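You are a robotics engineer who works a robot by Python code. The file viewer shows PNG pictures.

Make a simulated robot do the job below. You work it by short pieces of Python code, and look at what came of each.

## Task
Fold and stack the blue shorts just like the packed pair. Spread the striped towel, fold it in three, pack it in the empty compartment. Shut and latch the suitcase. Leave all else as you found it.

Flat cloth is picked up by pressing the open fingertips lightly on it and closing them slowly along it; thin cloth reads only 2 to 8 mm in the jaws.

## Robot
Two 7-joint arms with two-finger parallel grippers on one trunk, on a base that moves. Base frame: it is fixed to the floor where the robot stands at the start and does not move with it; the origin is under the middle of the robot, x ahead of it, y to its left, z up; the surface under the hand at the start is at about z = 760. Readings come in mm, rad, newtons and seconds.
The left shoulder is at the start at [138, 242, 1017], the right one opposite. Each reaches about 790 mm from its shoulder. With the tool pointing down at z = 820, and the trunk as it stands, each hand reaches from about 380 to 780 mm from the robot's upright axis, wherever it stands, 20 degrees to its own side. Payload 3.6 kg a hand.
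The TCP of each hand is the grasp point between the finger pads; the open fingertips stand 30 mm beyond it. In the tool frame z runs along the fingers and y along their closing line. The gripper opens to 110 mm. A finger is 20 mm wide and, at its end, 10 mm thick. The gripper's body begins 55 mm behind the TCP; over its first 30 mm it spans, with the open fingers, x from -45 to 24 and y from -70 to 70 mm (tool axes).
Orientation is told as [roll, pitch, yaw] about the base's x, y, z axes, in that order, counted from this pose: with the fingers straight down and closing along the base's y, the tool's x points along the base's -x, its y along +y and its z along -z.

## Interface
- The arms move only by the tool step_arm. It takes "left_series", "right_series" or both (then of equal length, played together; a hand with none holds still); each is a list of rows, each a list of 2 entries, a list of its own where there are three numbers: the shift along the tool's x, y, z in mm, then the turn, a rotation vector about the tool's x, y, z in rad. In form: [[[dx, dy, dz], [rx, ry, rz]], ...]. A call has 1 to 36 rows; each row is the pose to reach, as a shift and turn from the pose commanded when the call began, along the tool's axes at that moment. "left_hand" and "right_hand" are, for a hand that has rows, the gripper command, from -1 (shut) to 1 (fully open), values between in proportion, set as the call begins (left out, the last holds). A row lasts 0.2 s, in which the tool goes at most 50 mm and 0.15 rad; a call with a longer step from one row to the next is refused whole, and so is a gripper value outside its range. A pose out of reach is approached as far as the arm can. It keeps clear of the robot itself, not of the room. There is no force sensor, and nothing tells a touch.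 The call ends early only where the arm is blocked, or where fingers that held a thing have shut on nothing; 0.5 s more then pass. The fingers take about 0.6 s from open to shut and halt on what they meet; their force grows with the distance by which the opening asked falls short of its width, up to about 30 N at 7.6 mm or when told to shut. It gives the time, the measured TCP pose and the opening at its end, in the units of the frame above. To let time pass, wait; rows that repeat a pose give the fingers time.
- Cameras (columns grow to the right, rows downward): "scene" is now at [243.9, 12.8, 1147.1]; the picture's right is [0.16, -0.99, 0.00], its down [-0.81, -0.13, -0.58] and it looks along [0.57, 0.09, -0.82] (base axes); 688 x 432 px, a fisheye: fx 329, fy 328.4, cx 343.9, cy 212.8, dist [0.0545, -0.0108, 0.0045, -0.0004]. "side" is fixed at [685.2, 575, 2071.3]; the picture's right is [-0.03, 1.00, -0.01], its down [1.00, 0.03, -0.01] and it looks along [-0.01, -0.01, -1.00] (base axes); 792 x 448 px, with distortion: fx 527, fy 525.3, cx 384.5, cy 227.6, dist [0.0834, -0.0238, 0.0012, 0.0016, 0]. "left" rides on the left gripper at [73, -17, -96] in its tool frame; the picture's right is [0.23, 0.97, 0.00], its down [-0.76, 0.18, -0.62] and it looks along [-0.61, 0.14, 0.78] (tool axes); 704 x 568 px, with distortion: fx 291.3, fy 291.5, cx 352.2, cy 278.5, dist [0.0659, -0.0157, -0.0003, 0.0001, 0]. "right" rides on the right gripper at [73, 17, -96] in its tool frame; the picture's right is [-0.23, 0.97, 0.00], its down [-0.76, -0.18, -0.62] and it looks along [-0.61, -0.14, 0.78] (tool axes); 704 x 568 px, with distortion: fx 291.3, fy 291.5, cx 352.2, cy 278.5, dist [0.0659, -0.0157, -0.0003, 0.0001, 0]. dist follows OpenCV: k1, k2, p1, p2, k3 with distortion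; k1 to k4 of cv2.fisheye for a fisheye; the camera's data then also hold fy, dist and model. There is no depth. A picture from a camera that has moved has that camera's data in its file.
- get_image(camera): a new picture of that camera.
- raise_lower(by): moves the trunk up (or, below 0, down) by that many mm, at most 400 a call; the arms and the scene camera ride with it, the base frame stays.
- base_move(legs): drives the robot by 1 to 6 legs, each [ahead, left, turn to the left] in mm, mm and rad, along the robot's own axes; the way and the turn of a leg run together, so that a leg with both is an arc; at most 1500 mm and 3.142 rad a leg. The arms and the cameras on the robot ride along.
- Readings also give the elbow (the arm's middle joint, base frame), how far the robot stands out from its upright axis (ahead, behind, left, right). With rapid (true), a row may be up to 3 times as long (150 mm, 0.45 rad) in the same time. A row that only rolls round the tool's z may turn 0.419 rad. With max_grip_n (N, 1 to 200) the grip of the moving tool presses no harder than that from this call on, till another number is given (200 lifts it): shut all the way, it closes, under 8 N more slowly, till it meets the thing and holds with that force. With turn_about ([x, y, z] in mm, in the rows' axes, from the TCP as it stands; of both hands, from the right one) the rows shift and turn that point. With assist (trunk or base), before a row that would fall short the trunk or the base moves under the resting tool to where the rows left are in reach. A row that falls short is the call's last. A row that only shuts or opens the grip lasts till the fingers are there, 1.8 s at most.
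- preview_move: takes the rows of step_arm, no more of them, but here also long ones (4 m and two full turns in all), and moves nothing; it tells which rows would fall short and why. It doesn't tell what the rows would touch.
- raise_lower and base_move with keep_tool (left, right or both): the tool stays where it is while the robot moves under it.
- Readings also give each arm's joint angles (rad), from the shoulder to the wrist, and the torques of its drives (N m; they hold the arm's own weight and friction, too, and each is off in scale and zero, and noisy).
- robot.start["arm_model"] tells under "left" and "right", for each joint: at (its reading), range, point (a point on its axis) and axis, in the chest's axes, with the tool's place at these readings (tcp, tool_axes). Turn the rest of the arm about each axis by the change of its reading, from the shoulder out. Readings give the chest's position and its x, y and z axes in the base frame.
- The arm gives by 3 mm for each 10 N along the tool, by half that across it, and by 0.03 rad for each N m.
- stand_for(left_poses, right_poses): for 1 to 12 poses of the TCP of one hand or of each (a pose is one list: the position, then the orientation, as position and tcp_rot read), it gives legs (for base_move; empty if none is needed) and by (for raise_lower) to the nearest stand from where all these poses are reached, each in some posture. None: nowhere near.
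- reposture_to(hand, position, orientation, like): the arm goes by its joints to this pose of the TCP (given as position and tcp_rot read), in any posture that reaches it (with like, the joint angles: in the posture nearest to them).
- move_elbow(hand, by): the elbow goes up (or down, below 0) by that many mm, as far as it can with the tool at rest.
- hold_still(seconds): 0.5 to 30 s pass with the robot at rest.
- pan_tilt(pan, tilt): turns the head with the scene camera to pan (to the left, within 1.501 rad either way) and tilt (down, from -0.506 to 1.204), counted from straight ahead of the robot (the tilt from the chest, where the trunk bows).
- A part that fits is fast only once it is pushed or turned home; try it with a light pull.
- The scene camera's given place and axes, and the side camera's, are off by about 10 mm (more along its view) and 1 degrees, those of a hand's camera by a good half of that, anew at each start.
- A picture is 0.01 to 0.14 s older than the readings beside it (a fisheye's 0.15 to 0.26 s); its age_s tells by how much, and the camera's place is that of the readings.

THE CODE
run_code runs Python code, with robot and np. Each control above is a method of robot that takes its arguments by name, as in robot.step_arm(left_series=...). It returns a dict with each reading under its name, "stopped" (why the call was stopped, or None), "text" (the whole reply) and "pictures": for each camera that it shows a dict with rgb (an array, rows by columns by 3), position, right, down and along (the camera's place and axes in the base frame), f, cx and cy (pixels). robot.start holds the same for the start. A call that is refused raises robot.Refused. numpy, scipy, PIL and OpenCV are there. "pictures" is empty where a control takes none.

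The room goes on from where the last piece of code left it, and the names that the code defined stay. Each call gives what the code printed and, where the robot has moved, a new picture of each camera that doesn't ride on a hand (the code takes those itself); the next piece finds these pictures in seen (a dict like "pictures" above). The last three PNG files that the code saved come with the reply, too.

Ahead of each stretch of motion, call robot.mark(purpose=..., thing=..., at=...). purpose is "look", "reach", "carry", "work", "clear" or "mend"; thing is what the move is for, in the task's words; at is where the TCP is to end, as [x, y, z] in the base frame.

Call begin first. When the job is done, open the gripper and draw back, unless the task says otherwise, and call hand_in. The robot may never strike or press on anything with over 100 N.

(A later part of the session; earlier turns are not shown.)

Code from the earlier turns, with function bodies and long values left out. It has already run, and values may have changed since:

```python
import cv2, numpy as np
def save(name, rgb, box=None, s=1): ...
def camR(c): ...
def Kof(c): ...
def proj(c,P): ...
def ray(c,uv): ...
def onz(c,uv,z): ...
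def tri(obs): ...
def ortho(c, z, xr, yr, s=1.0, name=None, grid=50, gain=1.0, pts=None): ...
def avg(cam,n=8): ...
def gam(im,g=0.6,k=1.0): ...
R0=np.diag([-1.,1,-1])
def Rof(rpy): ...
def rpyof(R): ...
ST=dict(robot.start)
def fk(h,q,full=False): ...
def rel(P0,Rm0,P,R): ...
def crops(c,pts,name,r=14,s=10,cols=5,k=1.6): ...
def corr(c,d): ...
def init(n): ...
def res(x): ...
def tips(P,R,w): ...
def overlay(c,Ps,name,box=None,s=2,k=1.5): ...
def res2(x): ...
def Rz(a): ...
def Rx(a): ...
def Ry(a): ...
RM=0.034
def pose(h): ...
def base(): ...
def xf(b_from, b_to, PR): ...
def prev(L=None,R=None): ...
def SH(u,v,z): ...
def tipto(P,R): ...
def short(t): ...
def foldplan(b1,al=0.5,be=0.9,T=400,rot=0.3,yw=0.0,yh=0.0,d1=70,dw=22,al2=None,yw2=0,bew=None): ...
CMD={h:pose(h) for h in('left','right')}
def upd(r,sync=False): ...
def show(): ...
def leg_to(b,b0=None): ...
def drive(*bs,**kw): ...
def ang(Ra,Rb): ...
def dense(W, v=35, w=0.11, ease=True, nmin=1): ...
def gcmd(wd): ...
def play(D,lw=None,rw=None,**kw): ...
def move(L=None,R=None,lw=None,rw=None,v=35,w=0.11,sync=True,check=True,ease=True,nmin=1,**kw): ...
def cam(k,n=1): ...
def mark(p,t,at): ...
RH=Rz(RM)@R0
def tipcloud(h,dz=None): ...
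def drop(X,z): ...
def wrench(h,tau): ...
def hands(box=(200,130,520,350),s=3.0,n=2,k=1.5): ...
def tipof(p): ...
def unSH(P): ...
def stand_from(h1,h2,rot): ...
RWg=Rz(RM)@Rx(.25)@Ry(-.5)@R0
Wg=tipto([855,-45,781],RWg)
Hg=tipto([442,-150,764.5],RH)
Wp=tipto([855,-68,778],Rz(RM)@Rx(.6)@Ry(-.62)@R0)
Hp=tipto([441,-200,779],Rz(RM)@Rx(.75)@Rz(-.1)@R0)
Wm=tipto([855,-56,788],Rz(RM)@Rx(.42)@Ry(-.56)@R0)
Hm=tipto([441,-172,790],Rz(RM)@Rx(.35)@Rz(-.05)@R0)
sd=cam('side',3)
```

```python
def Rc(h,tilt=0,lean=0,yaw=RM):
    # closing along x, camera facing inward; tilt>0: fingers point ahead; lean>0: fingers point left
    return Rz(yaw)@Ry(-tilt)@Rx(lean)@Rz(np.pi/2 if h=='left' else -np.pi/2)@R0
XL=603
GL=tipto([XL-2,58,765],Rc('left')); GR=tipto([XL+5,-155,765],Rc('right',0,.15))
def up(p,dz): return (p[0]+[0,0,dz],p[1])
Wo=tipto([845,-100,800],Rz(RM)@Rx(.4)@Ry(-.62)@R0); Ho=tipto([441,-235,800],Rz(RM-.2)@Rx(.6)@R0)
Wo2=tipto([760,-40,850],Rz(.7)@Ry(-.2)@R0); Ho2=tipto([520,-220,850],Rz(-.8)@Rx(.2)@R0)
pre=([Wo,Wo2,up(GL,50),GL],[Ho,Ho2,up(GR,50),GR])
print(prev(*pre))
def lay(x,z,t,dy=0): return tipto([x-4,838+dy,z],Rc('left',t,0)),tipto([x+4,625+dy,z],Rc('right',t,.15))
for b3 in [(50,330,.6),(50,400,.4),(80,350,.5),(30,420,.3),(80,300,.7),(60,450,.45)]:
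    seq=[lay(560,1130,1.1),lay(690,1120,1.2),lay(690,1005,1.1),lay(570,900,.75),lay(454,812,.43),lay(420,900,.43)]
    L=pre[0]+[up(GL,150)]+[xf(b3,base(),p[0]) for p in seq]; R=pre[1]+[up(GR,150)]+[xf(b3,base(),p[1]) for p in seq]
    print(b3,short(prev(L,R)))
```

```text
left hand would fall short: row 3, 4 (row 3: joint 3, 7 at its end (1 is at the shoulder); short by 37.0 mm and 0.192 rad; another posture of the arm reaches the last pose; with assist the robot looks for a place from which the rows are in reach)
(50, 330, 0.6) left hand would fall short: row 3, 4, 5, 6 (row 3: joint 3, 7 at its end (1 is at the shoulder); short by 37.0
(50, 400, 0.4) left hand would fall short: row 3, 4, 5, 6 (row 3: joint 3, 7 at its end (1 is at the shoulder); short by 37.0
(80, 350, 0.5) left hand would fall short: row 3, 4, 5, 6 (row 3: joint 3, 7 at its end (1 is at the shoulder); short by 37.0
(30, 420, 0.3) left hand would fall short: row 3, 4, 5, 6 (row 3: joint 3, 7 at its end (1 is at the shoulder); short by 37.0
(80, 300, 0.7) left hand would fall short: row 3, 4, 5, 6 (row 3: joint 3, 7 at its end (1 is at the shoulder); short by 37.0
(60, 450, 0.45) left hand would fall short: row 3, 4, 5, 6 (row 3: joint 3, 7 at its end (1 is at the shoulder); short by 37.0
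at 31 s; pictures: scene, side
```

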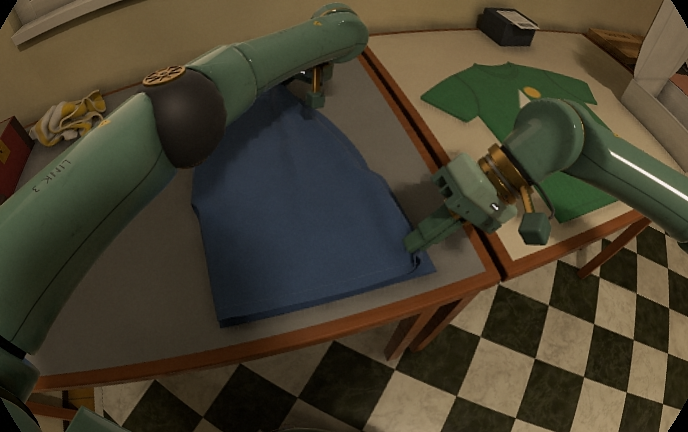

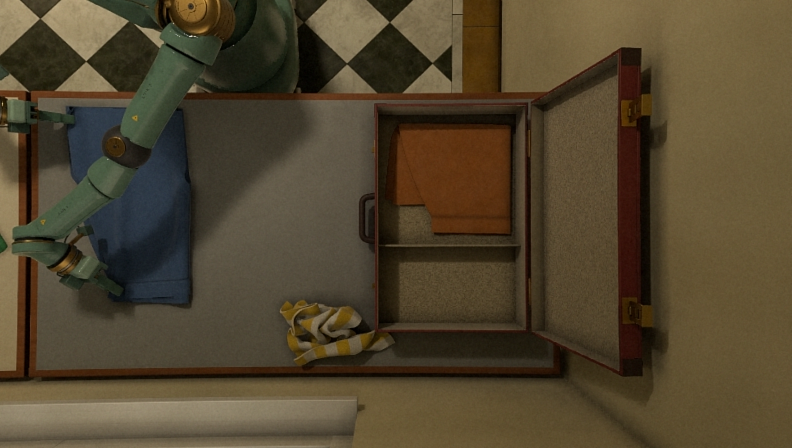

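```python
def Rc(tilt=0,lean=.35,yaw=RM): return Rz(yaw)@Ry(-tilt)@Rx(lean)@Rz(-np.pi/2)@R0
GL=tipto([XL-2,60,768],Rc()); GR=tipto([XL+5,-152,768],Rc(0,.3))
Wo2=tipto([760,-40,850],Rz(-.6)@Ry(-.3)@R0); Ho2=tipto([520,-220,850],Rz(-.8)@Rx(.2)@R0)
pre=([Wo,Wo2,up(GL,50),GL],[Ho,Ho2,up(GR,50),GR])
print(prev(*pre))
def lay(x,z,t,dy=0): return tipto([x-4,838+dy,z],Rc(t)),tipto([x+4,626+dy,z],Rc(t,.3))
for b3 in [(50,330,.6),(50,400,.4),(80,350,.5),(30,420,.3),(80,300,.7),(60,450,.45),(0,380,.5),(0,450,.3)]:
    seq=[lay(600,1130,.9),lay(690,1120,1.0),lay(690,1005,.9),lay(570,900,.7),lay(454,812,.43),lay(420,900,.43)]
    L=pre[0]+[up(GL,150)]+[xf(b3,base(),p[0]) for p in seq]; R=pre[1]+[up(GR,150)]+[xf(b3,base(),p[1]) for p in seq]
    print(b3,short(prev(L,R)))
```

```text
every row is in reach
(50, 330, 0.6) every row is in reach
(50, 400, 0.4) every row is in reach
(80, 350, 0.5) every row is in reach
(30, 420, 0.3) every row is in reach
(80, 300, 0.7) every row is in reach
(60, 450, 0.45) every row is in reach
(0, 380, 0.5) every row is in reach
(0, 450, 0.3) every row is in reach
at 31 s; pictures: scene, side
```

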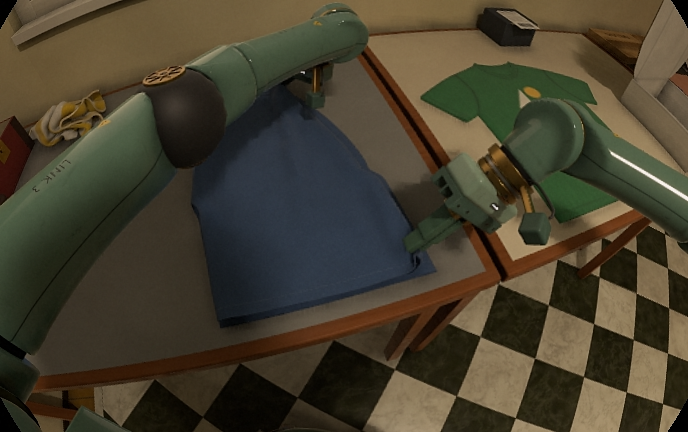

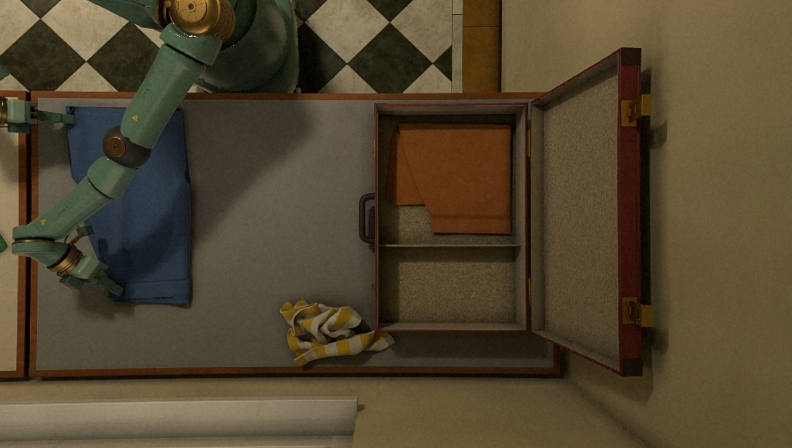

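```python
mark('clear','blue shorts',Wo[0])
r=move(L=[Wo],R=[Ho],lw=22,rw=22,v=14,max_grip_n=200,nmin=4)
mark('reach','blue shorts',up(GL,50)[0])
r=move(L=[Wo2,up(GL,50)],R=[Ho2,up(GR,50)],lw=102,rw=102,w=.13); show()
cl,cr=hands(None,1.3)
sd=cam('side',3); ortho(sd,768,(330,950),(-330,200),1.7,'c.png',gain=1.8)
```

```text
left [602.5, 50.2, 847.0] [-0.005, 0.355, -1.541] w 101.9 err [1.2 0.5 0.8] elbow [567.0, 271.0, 1038.0]
   q [2.004, 0.778, -1.667, 1.892, 2.541, -2.398, 0.911] tau [14.3, -0.55, 6.63, -0.42, 0.09, -0.16, 0.04]
right [609.2, -160.8, 847.5] [0.001, 0.3, -1.537] w 101.9 err [0.9 0.1 0.8] elbow [354.9, -353.8, 1024.0]
   q [1.927, 0.012, -1.559, 1.042, -1.831, 1.717, -1.548] tau [17.93, 1.04, 6.85, -0.14, 0.28, -0.09, 0.06]
base [35.2, 33.6, -0.43] chest [146.4, -18.7, 1023.3] t 36.9
at 37 s; pictures: scene, side, a.png, b.png, c.png
```

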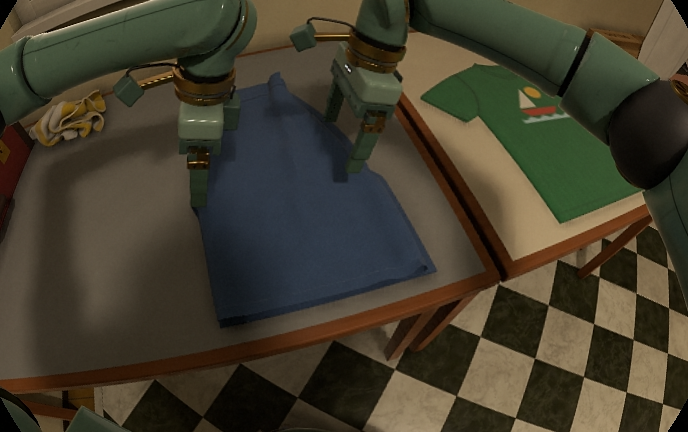

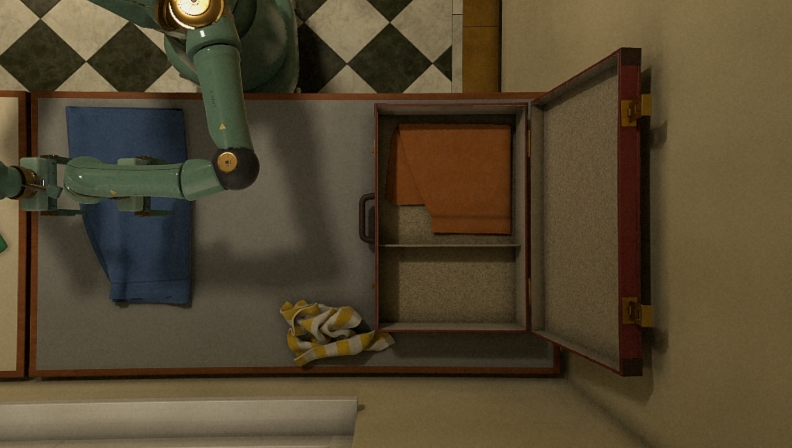

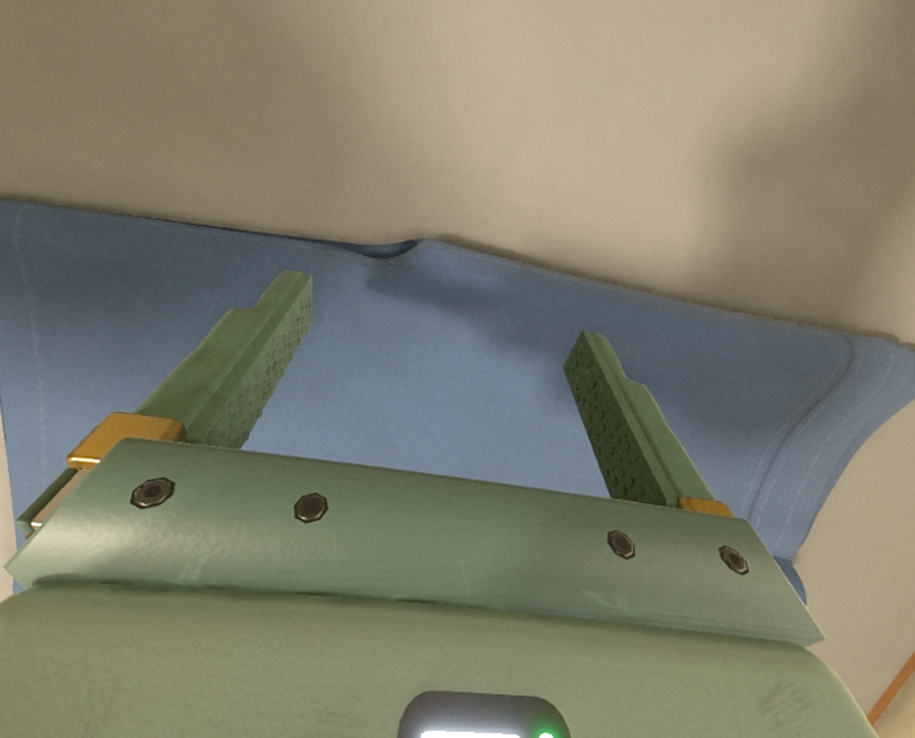

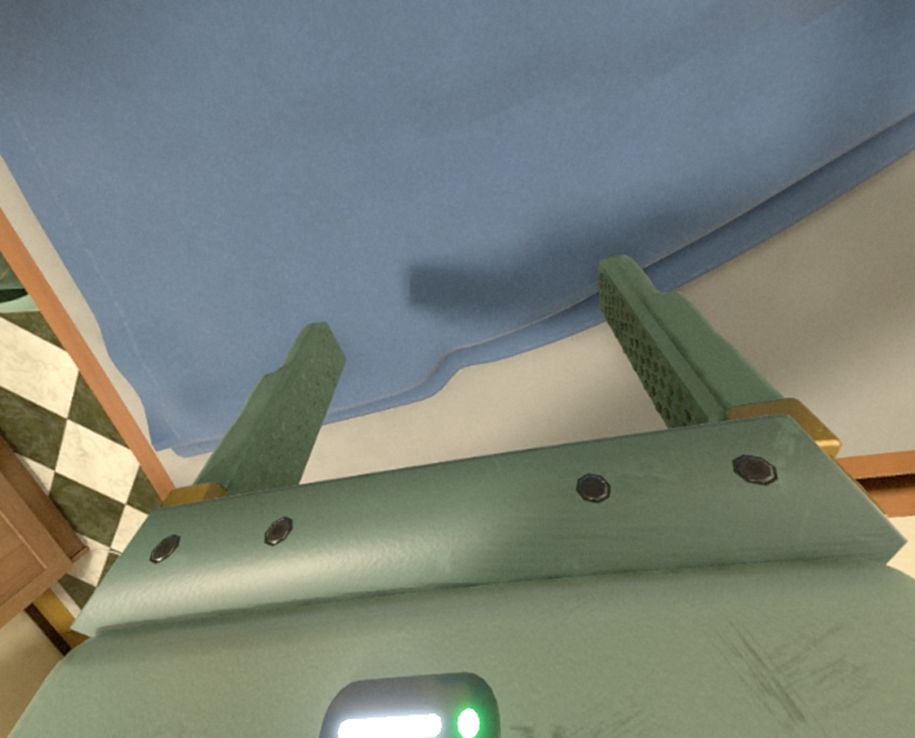

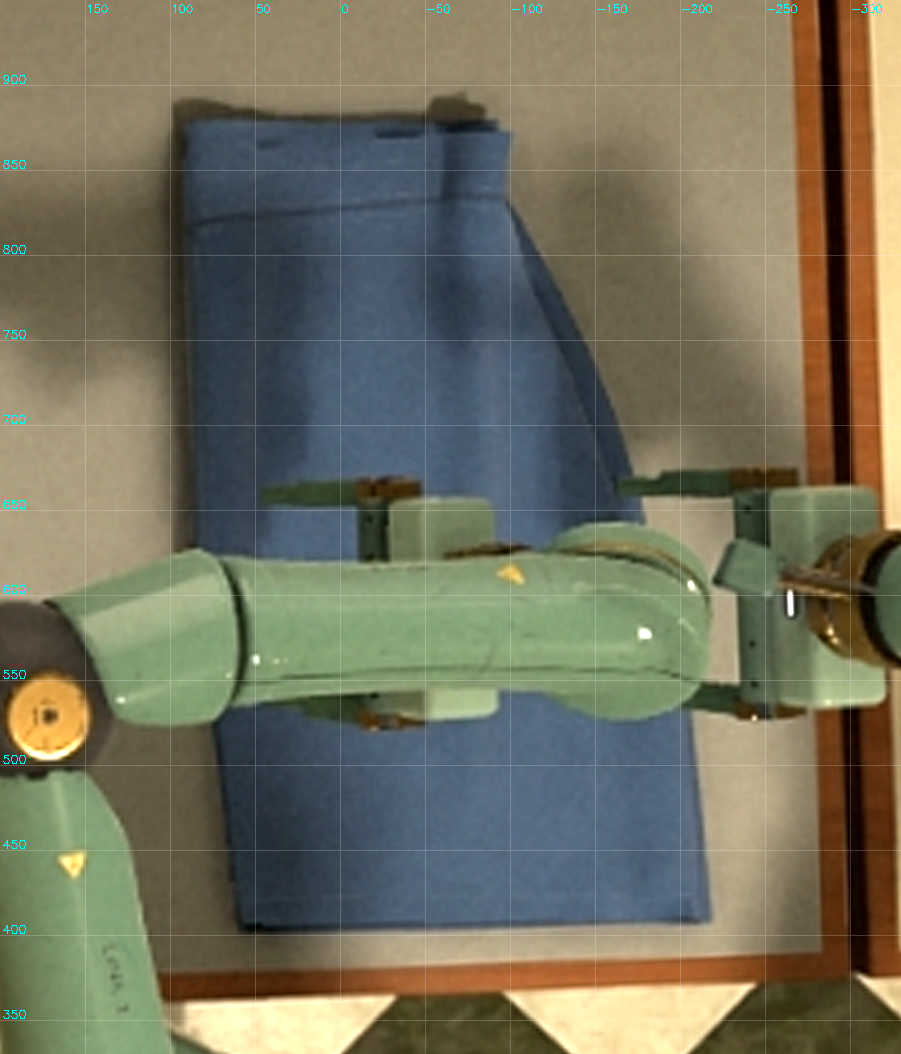

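```python
GL=tipto([XL-2,66,768],Rc()); GR=tipto([XL+5,-138,767.5],Rc(0,.3))
overlay(cl,tips(*GL,102),'a.png',(120,120,560,380),3)
overlay(cr,tips(*GR,102),'b.png',(120,120,560,380),3)
```

```text
at 37 s; pictures: a.png, b.png
```

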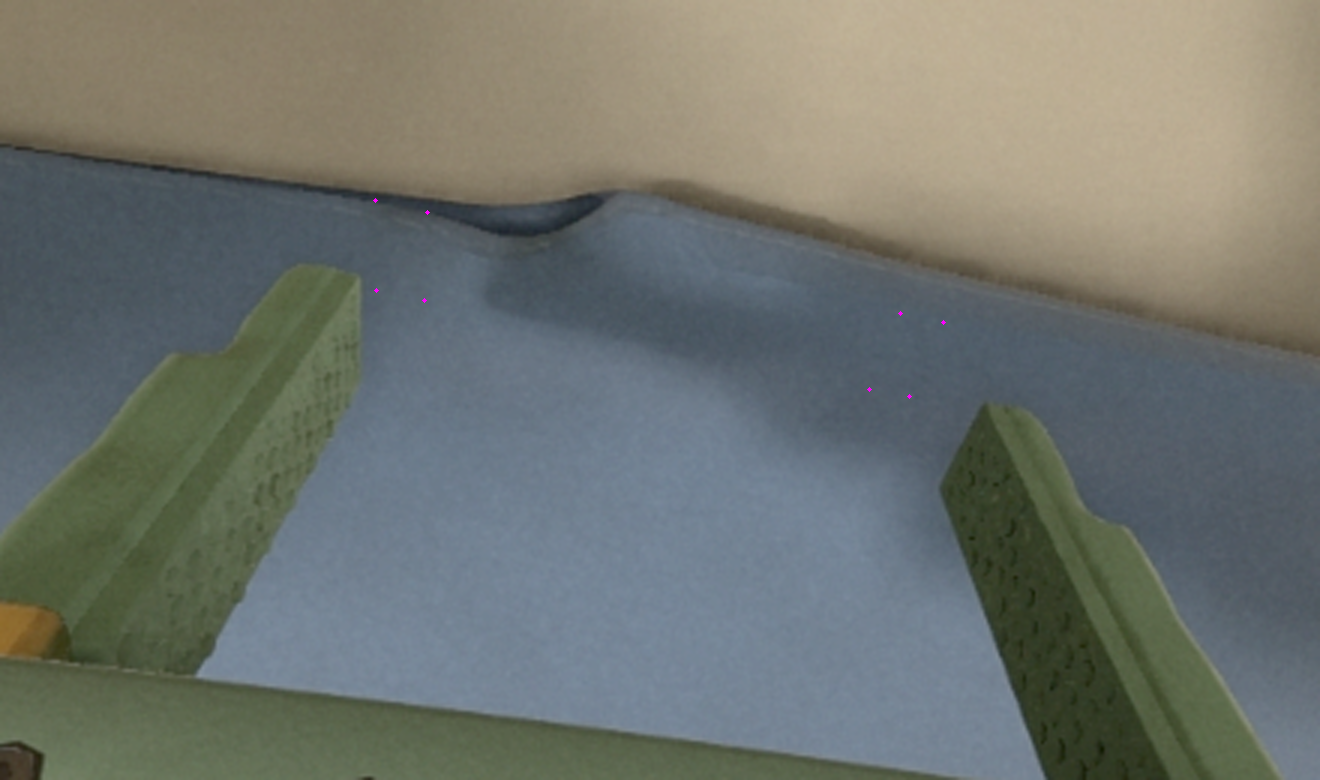

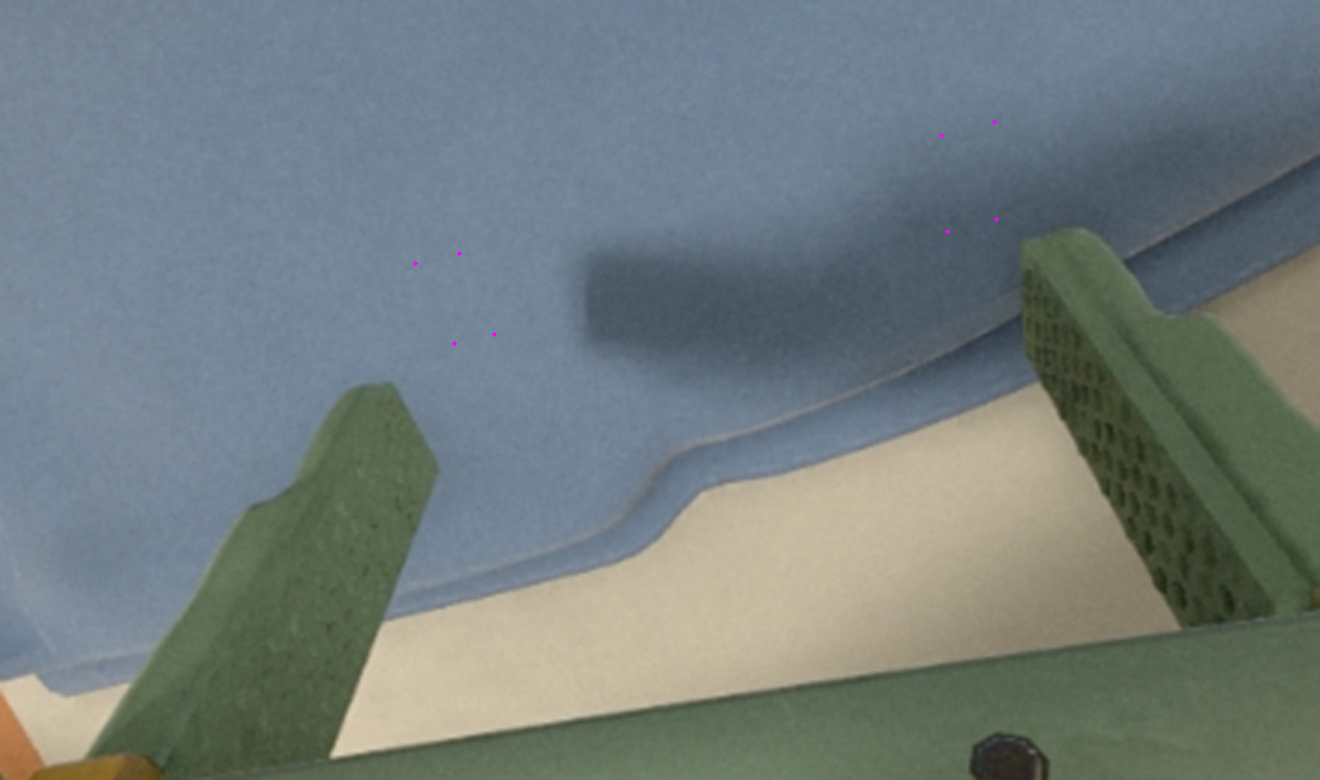

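```python
tau0={h:np.array(ST[h+'_joint torques']) for h in CMD}
GL=tipto([XL-2,64,766],Rc()); GR=tipto([XL+5,-139,766],Rc(0,.3))
mark('reach','blue shorts',GL[0])
r=move(L=[GL],R=[GR],v=16); show()
for h in CMD: print(h,'F',wrench(h,np.array(ST[h+'_joint torques'])-tau0[h]).round(1))
cl,cr=hands((120,120,560,380),2.5)
```

```text
left [600.5, 53.5, 795.1] [0.002, 0.344, -1.536] w 101.7 err [-0.8 -0.2  0.9] elbow [566.0, 275.1, 1001.0]
   q [1.843, 0.794, -1.63, 1.901, 2.346, -2.313, 0.859] tau [12.04, -0.1, 6.29, 0.48, 0.27, 0.06, -0.03]
right [608.1, -148.3, 796.9] [0.005, 0.298, -1.538] w 101.9 err [-0.2 -0.4  2.2] elbow [357.1, -346.0, 995.2]
   q [1.834, -0.014, -1.585, 1.033, -1.861, 1.623, -1.506] tau [16.05, -0.93, 5.62, 1.09, 0.4, -0.07, 0.05]
base [35.2, 33.6, -0.43] chest [145.7, -18.9, 1023.5] t 38.4
left F [-3.   1.6 -2.5]
right F [-0.9  3.3 -3.8]
at 38 s; pictures: scene, side, a.png, b.png
```

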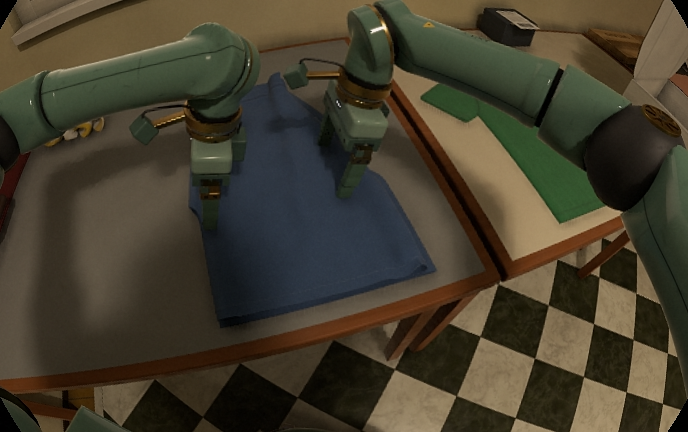

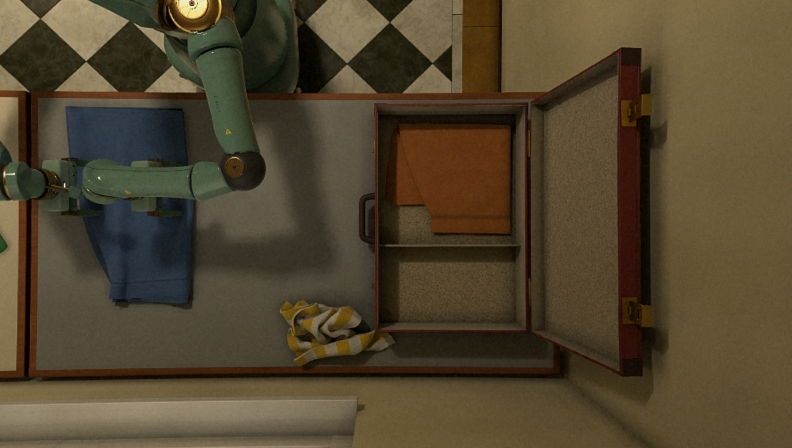

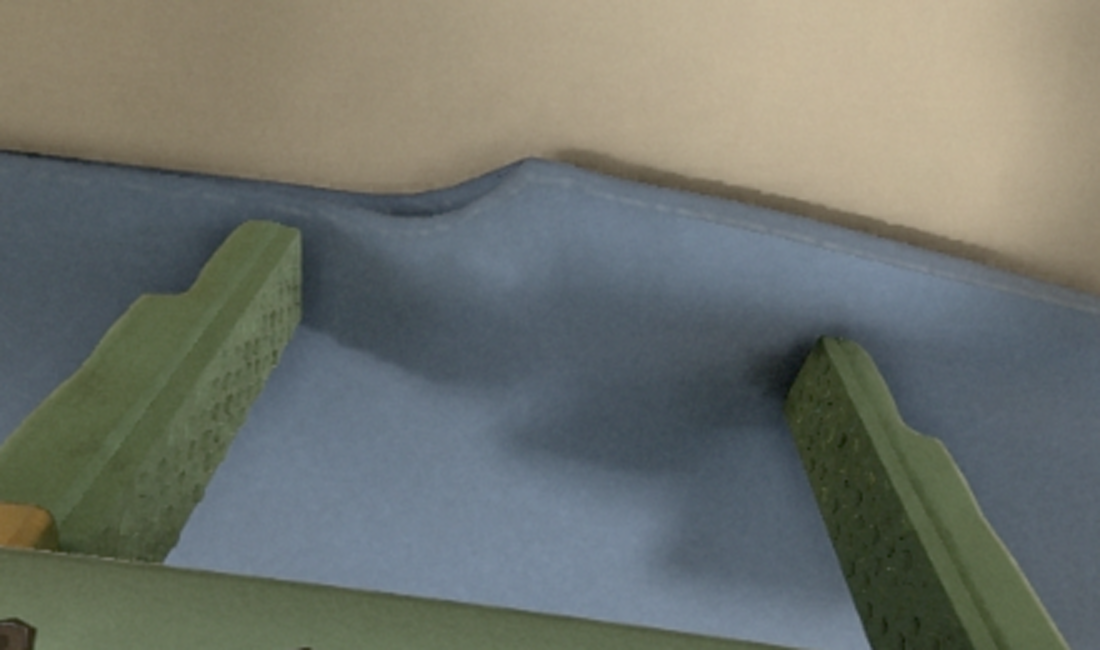

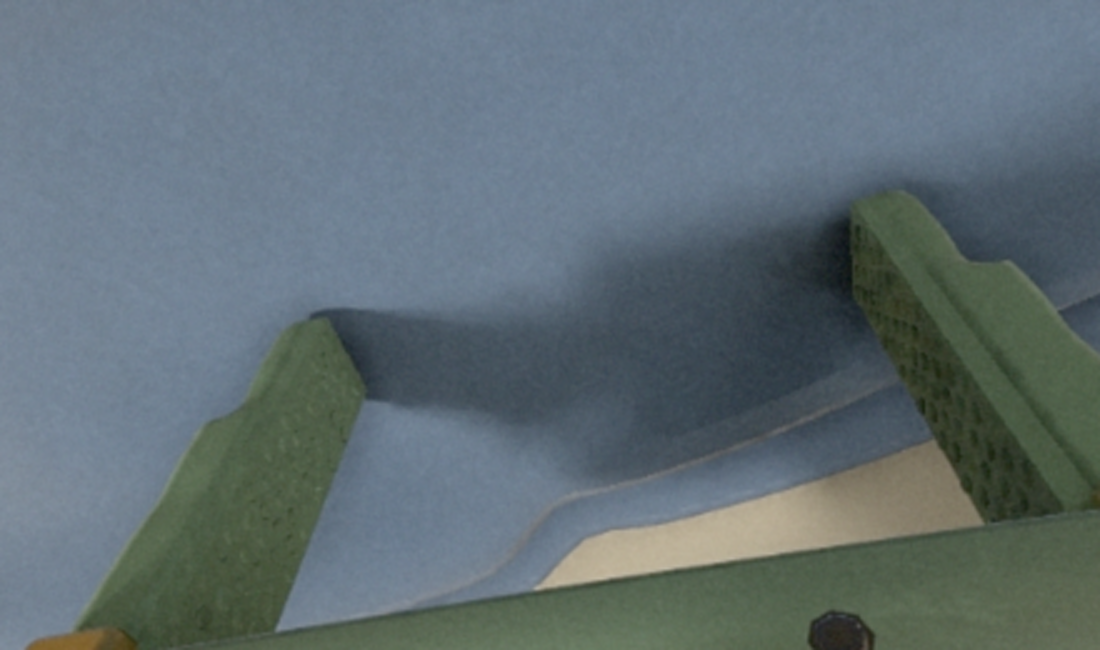

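```python
GL=tipto([XL-2,64,763.8],Rc()); GR=tipto([XL+5,-139,765],Rc(0,.3))
mark('work','blue shorts',GL[0])
r=play({'left':[GL],'right':[GR]})
r=play({'left':[GL]*2,'right':[GR]*2},62,62,max_grip_n=30); show()
cl,cr=hands((120,100,560,380),2.5)
sd=cam('side',3); ortho(sd,768,(330,950),(-330,200),1.7,'c.png',gain=1.8)
```

```text
left [600.4, 52.9, 794.2] [0.002, 0.347, -1.534] w 60.8 err [-0.9 -0.8  2.2] elbow [566.1, 273.9, 1000.0]
   q [1.845, 0.789, -1.634, 1.894, 2.347, -2.313, 0.859] tau [10.97, 0.6, 5.16, -0.31, 0.01, -0.11, 0.01]
right [607.7, -147.8, 796.8] [0.002, 0.307, -1.538] w 61.1 err [-0.6  0.1  3.1] elbow [357.2, -346.0, 993.0]
   q [1.831, -0.014, -1.581, 1.028, -1.854, 1.623, -1.513] tau [14.83, 0.41, 4.83, 0.14, -0.23, -0.07, 0.04]
base [35.2, 33.6, -0.43] chest [145.2, -18.9, 1023.4] t 40.4
at 40 s; pictures: scene, side, a.png, b.png, c.png
```

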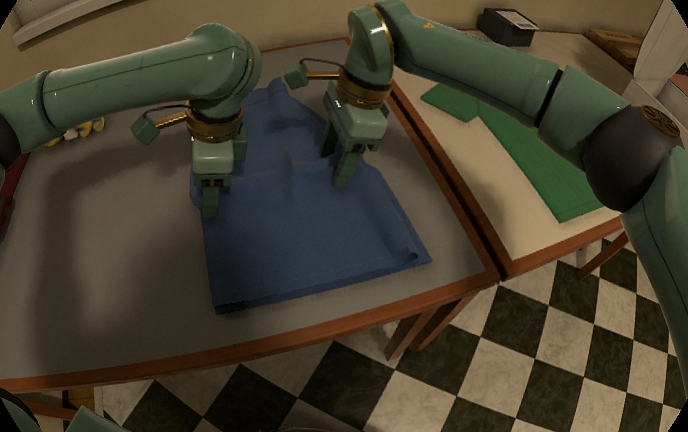

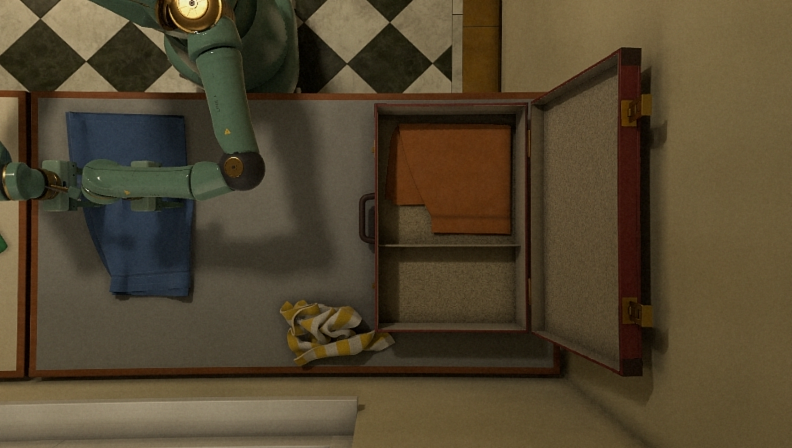

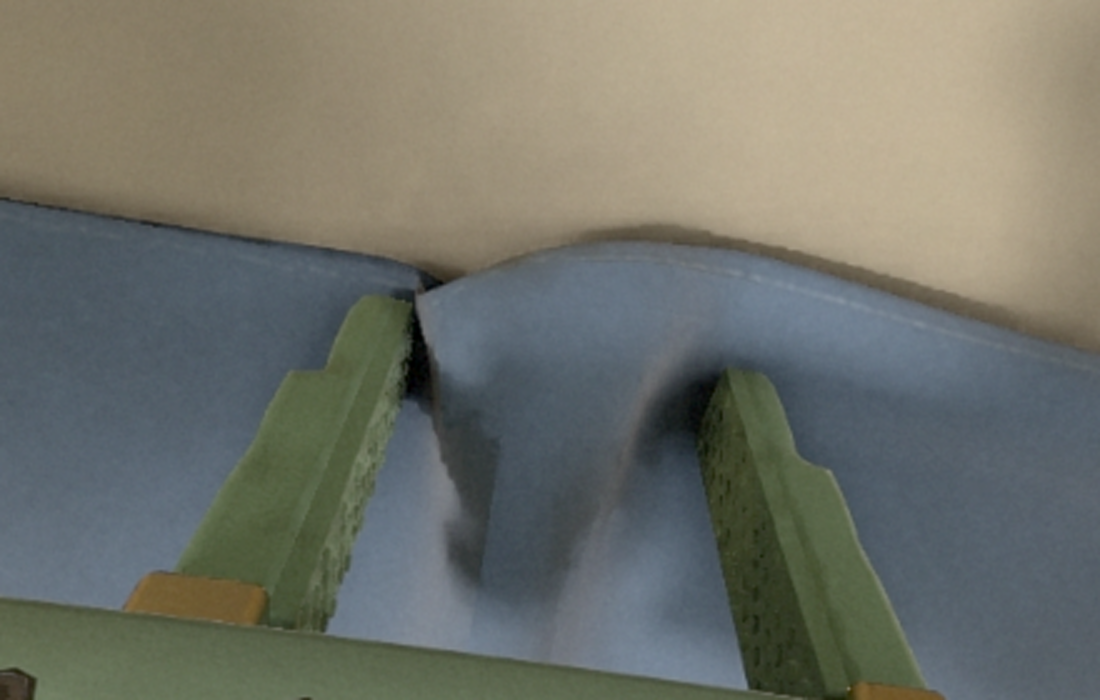

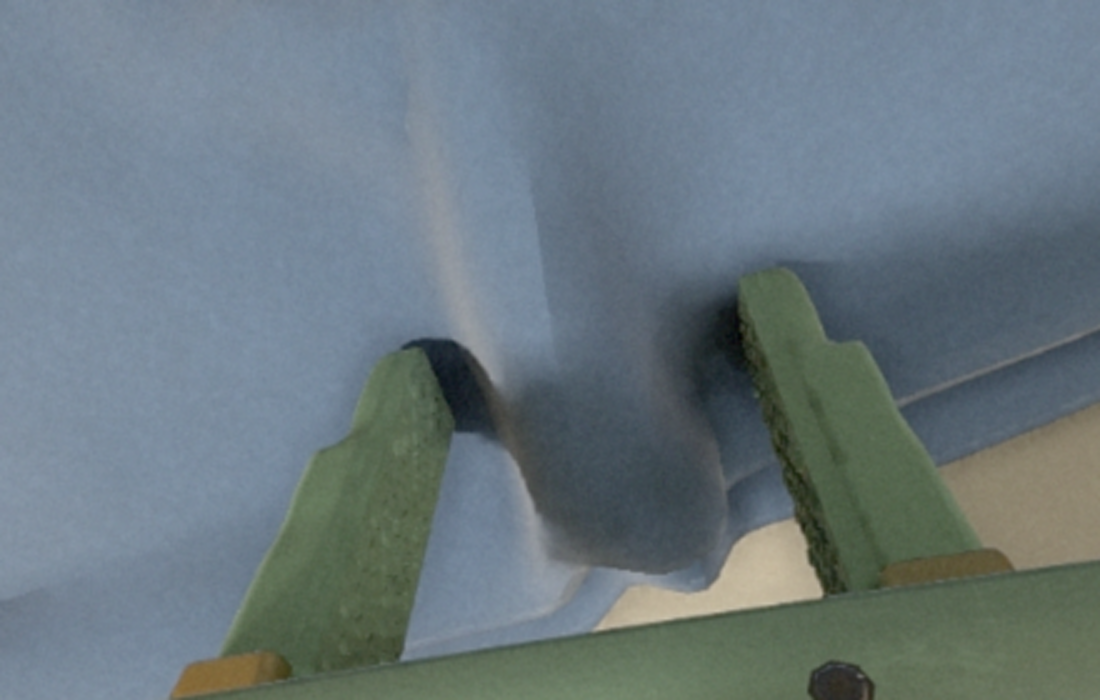

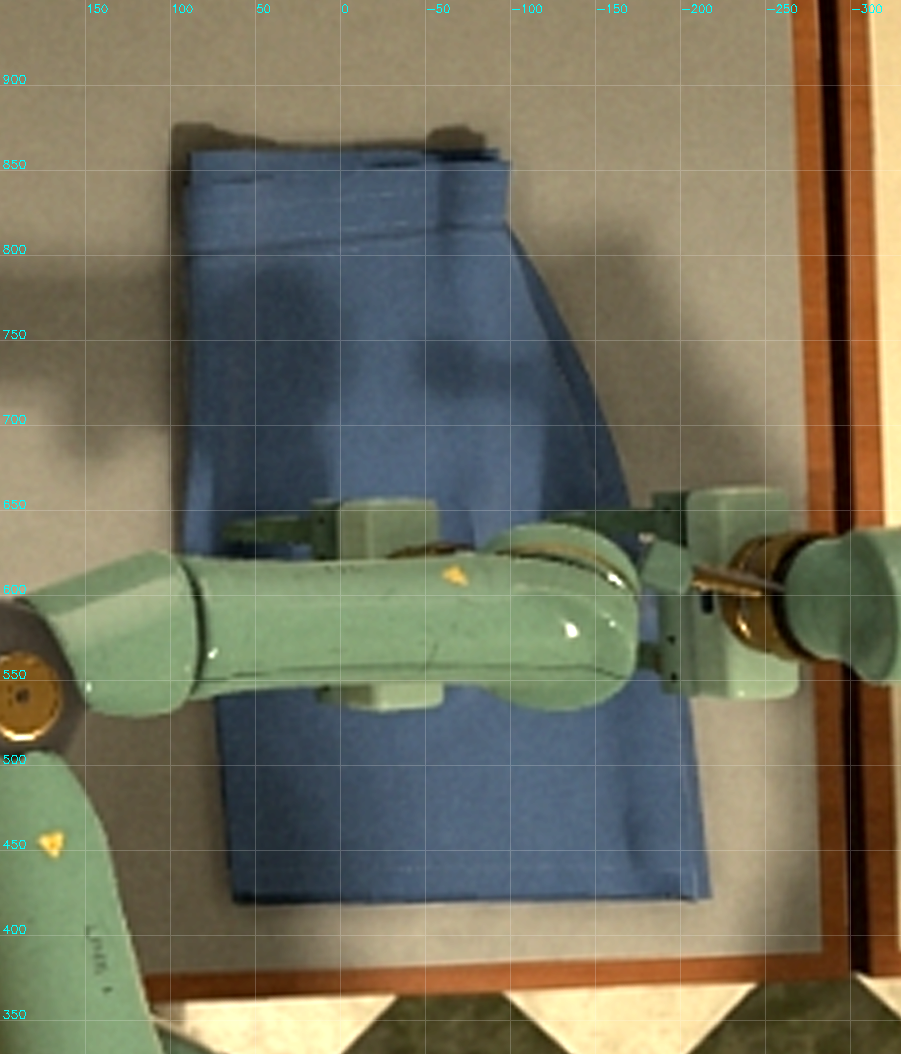

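```python
r=play({'left':[GL],'right':[GR]},0,0,max_grip_n=30); show()
cl,cr=hands((120,100,560,380),2.5)
sd=cam('side',3); ortho(sd,768,(330,950),(-330,200),1.7,'c.png',gain=1.8)
```

```text
left [600.1, 52.7, 794.2] [0.007, 0.346, -1.534] w 10.7 err [-1.2 -1.   2.2] elbow [566.1, 274.1, 1001.1]
   q [1.847, 0.787, -1.637, 1.899, 2.342, -2.311, 0.862] tau [11.18, 1.13, 5.23, 0.11, -0.12, -0.23, 0.01]
right [607.3, -147.3, 798.0] [0.005, 0.3, -1.536] w 8.6 err [-1.   0.6  4.3] elbow [356.9, -346.0, 995.0]
   q [1.836, -0.014, -1.585, 1.033, -1.857, 1.623, -1.508] tau [14.09, 1.13, 3.84, -0.67, -0.64, 0.05, 0.01]
base [35.2, 33.6, -0.43] chest [145.3, -18.7, 1023.5] t 42.8
at 43 s; pictures: scene, side, a.png, b.png, c.png
```

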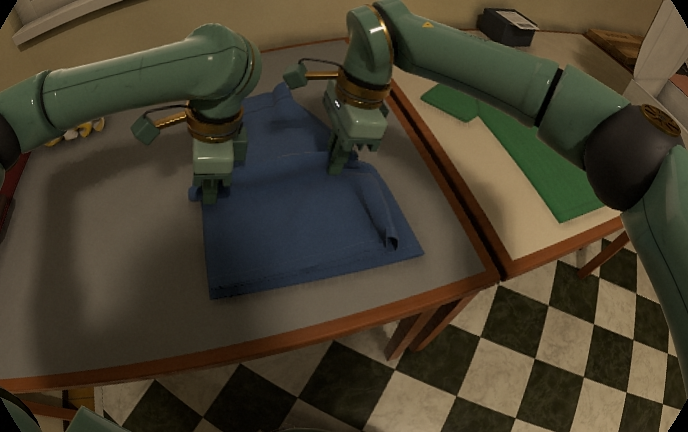

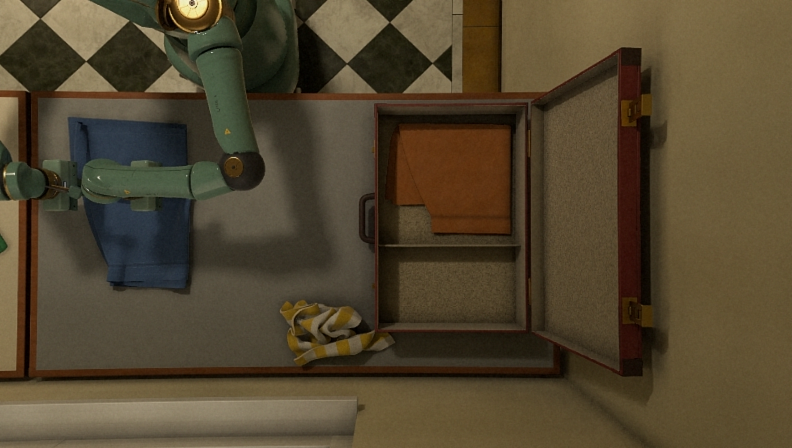

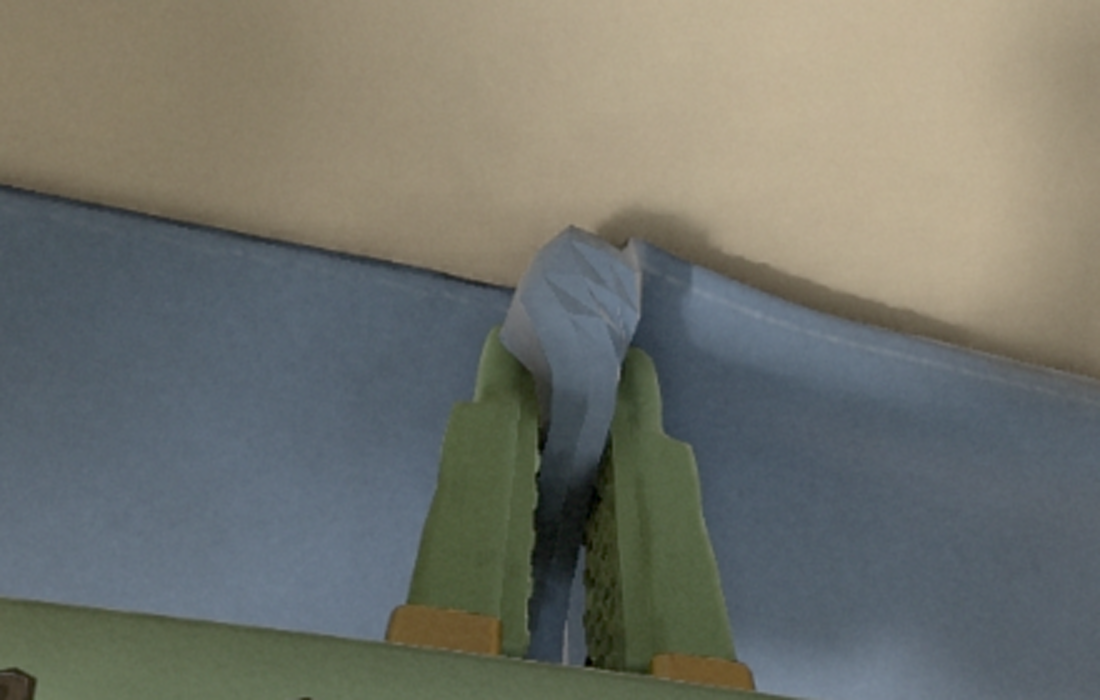

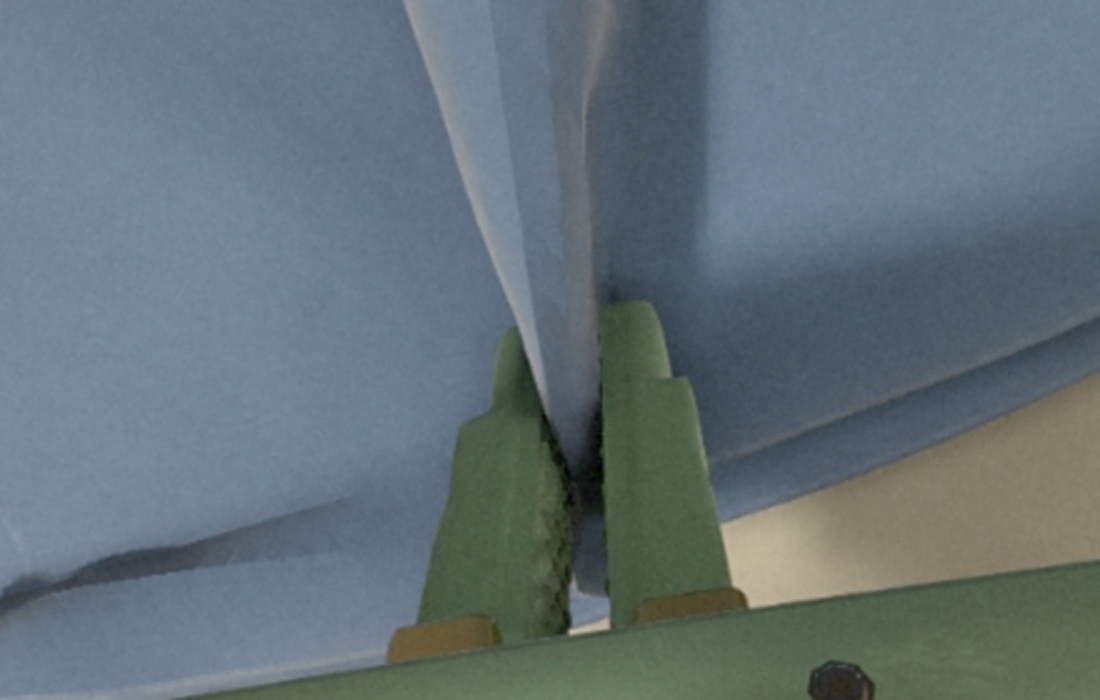

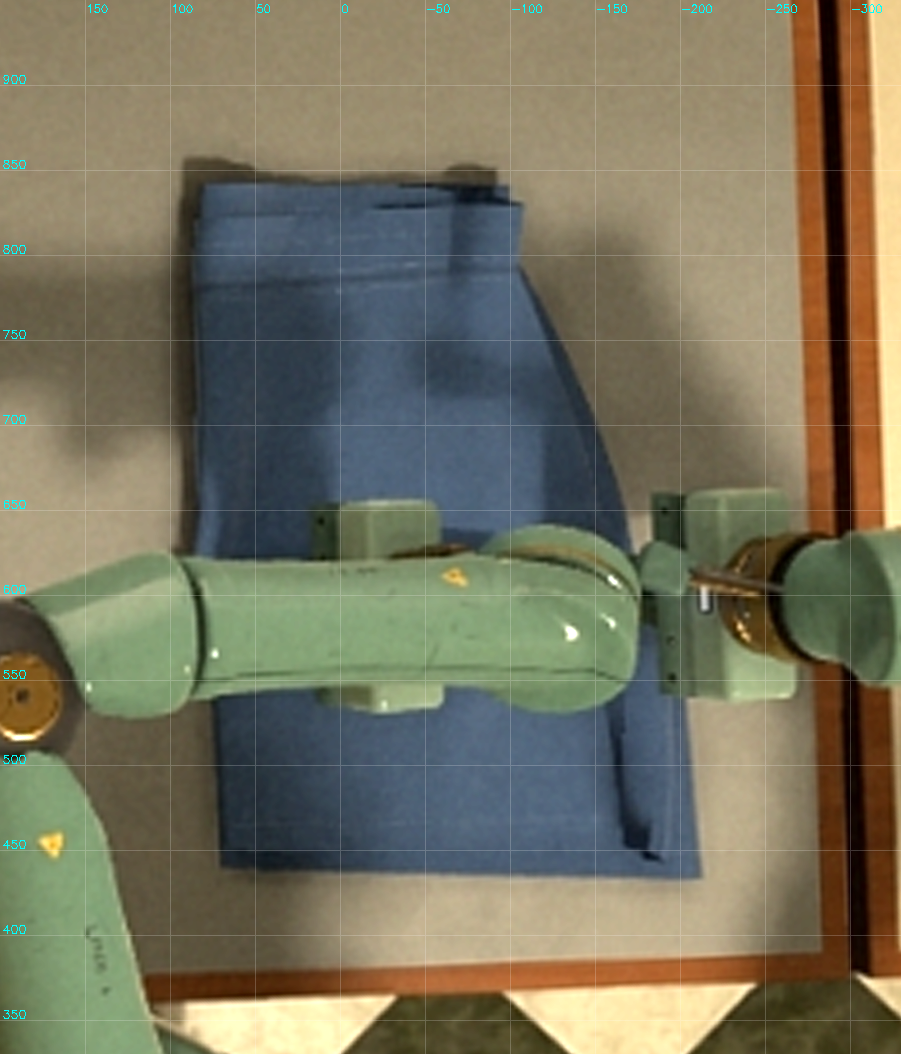

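```python
def GLR(z,t=0,dx=0): return tipto([XL-2+dx,64,z],Rc(t)),tipto([XL+5+dx,-141,z],Rc(t,.3))
a,b=GLR(850)
mark('carry','blue shorts',a[0])
r=move(L=[a],R=[b],v=20,sync=False); show()
cl,cr=hands(None,1.3)
cs=cam('scene',3); save('c.png',gam(cs['f32'],.6,2.0),(150,60,460,320),4)
```

```text
left [600.0, 53.2, 878.2] [0.005, 0.345, -1.536] w 10.4 err [-1.3 -0.5  0. ] elbow [563.0, 276.0, 1064.7]
   q [2.124, 0.789, -1.716, 1.908, 2.621, -2.396, 0.909] tau [13.21, 0.03, 5.38, -1.95, 0.07, -0.75, 0.09]
right [607.4, -149.0, 878.7] [0.002, 0.3, -1.536] w 7.5 err [-0.9  0.9  0. ] elbow [357.1, -346.9, 1043.0]
   q [1.99, -0.01, -1.555, 1.037, -1.798, 1.754, -1.539] tau [19.42, 2.66, 6.72, -2.33, -0.34, 0.03, -0.02]
base [35.2, 33.6, -0.43] chest [146.4, -18.9, 1023.3] t 44.5
at 45 s; pictures: scene, side, a.png, b.png, c.png
```

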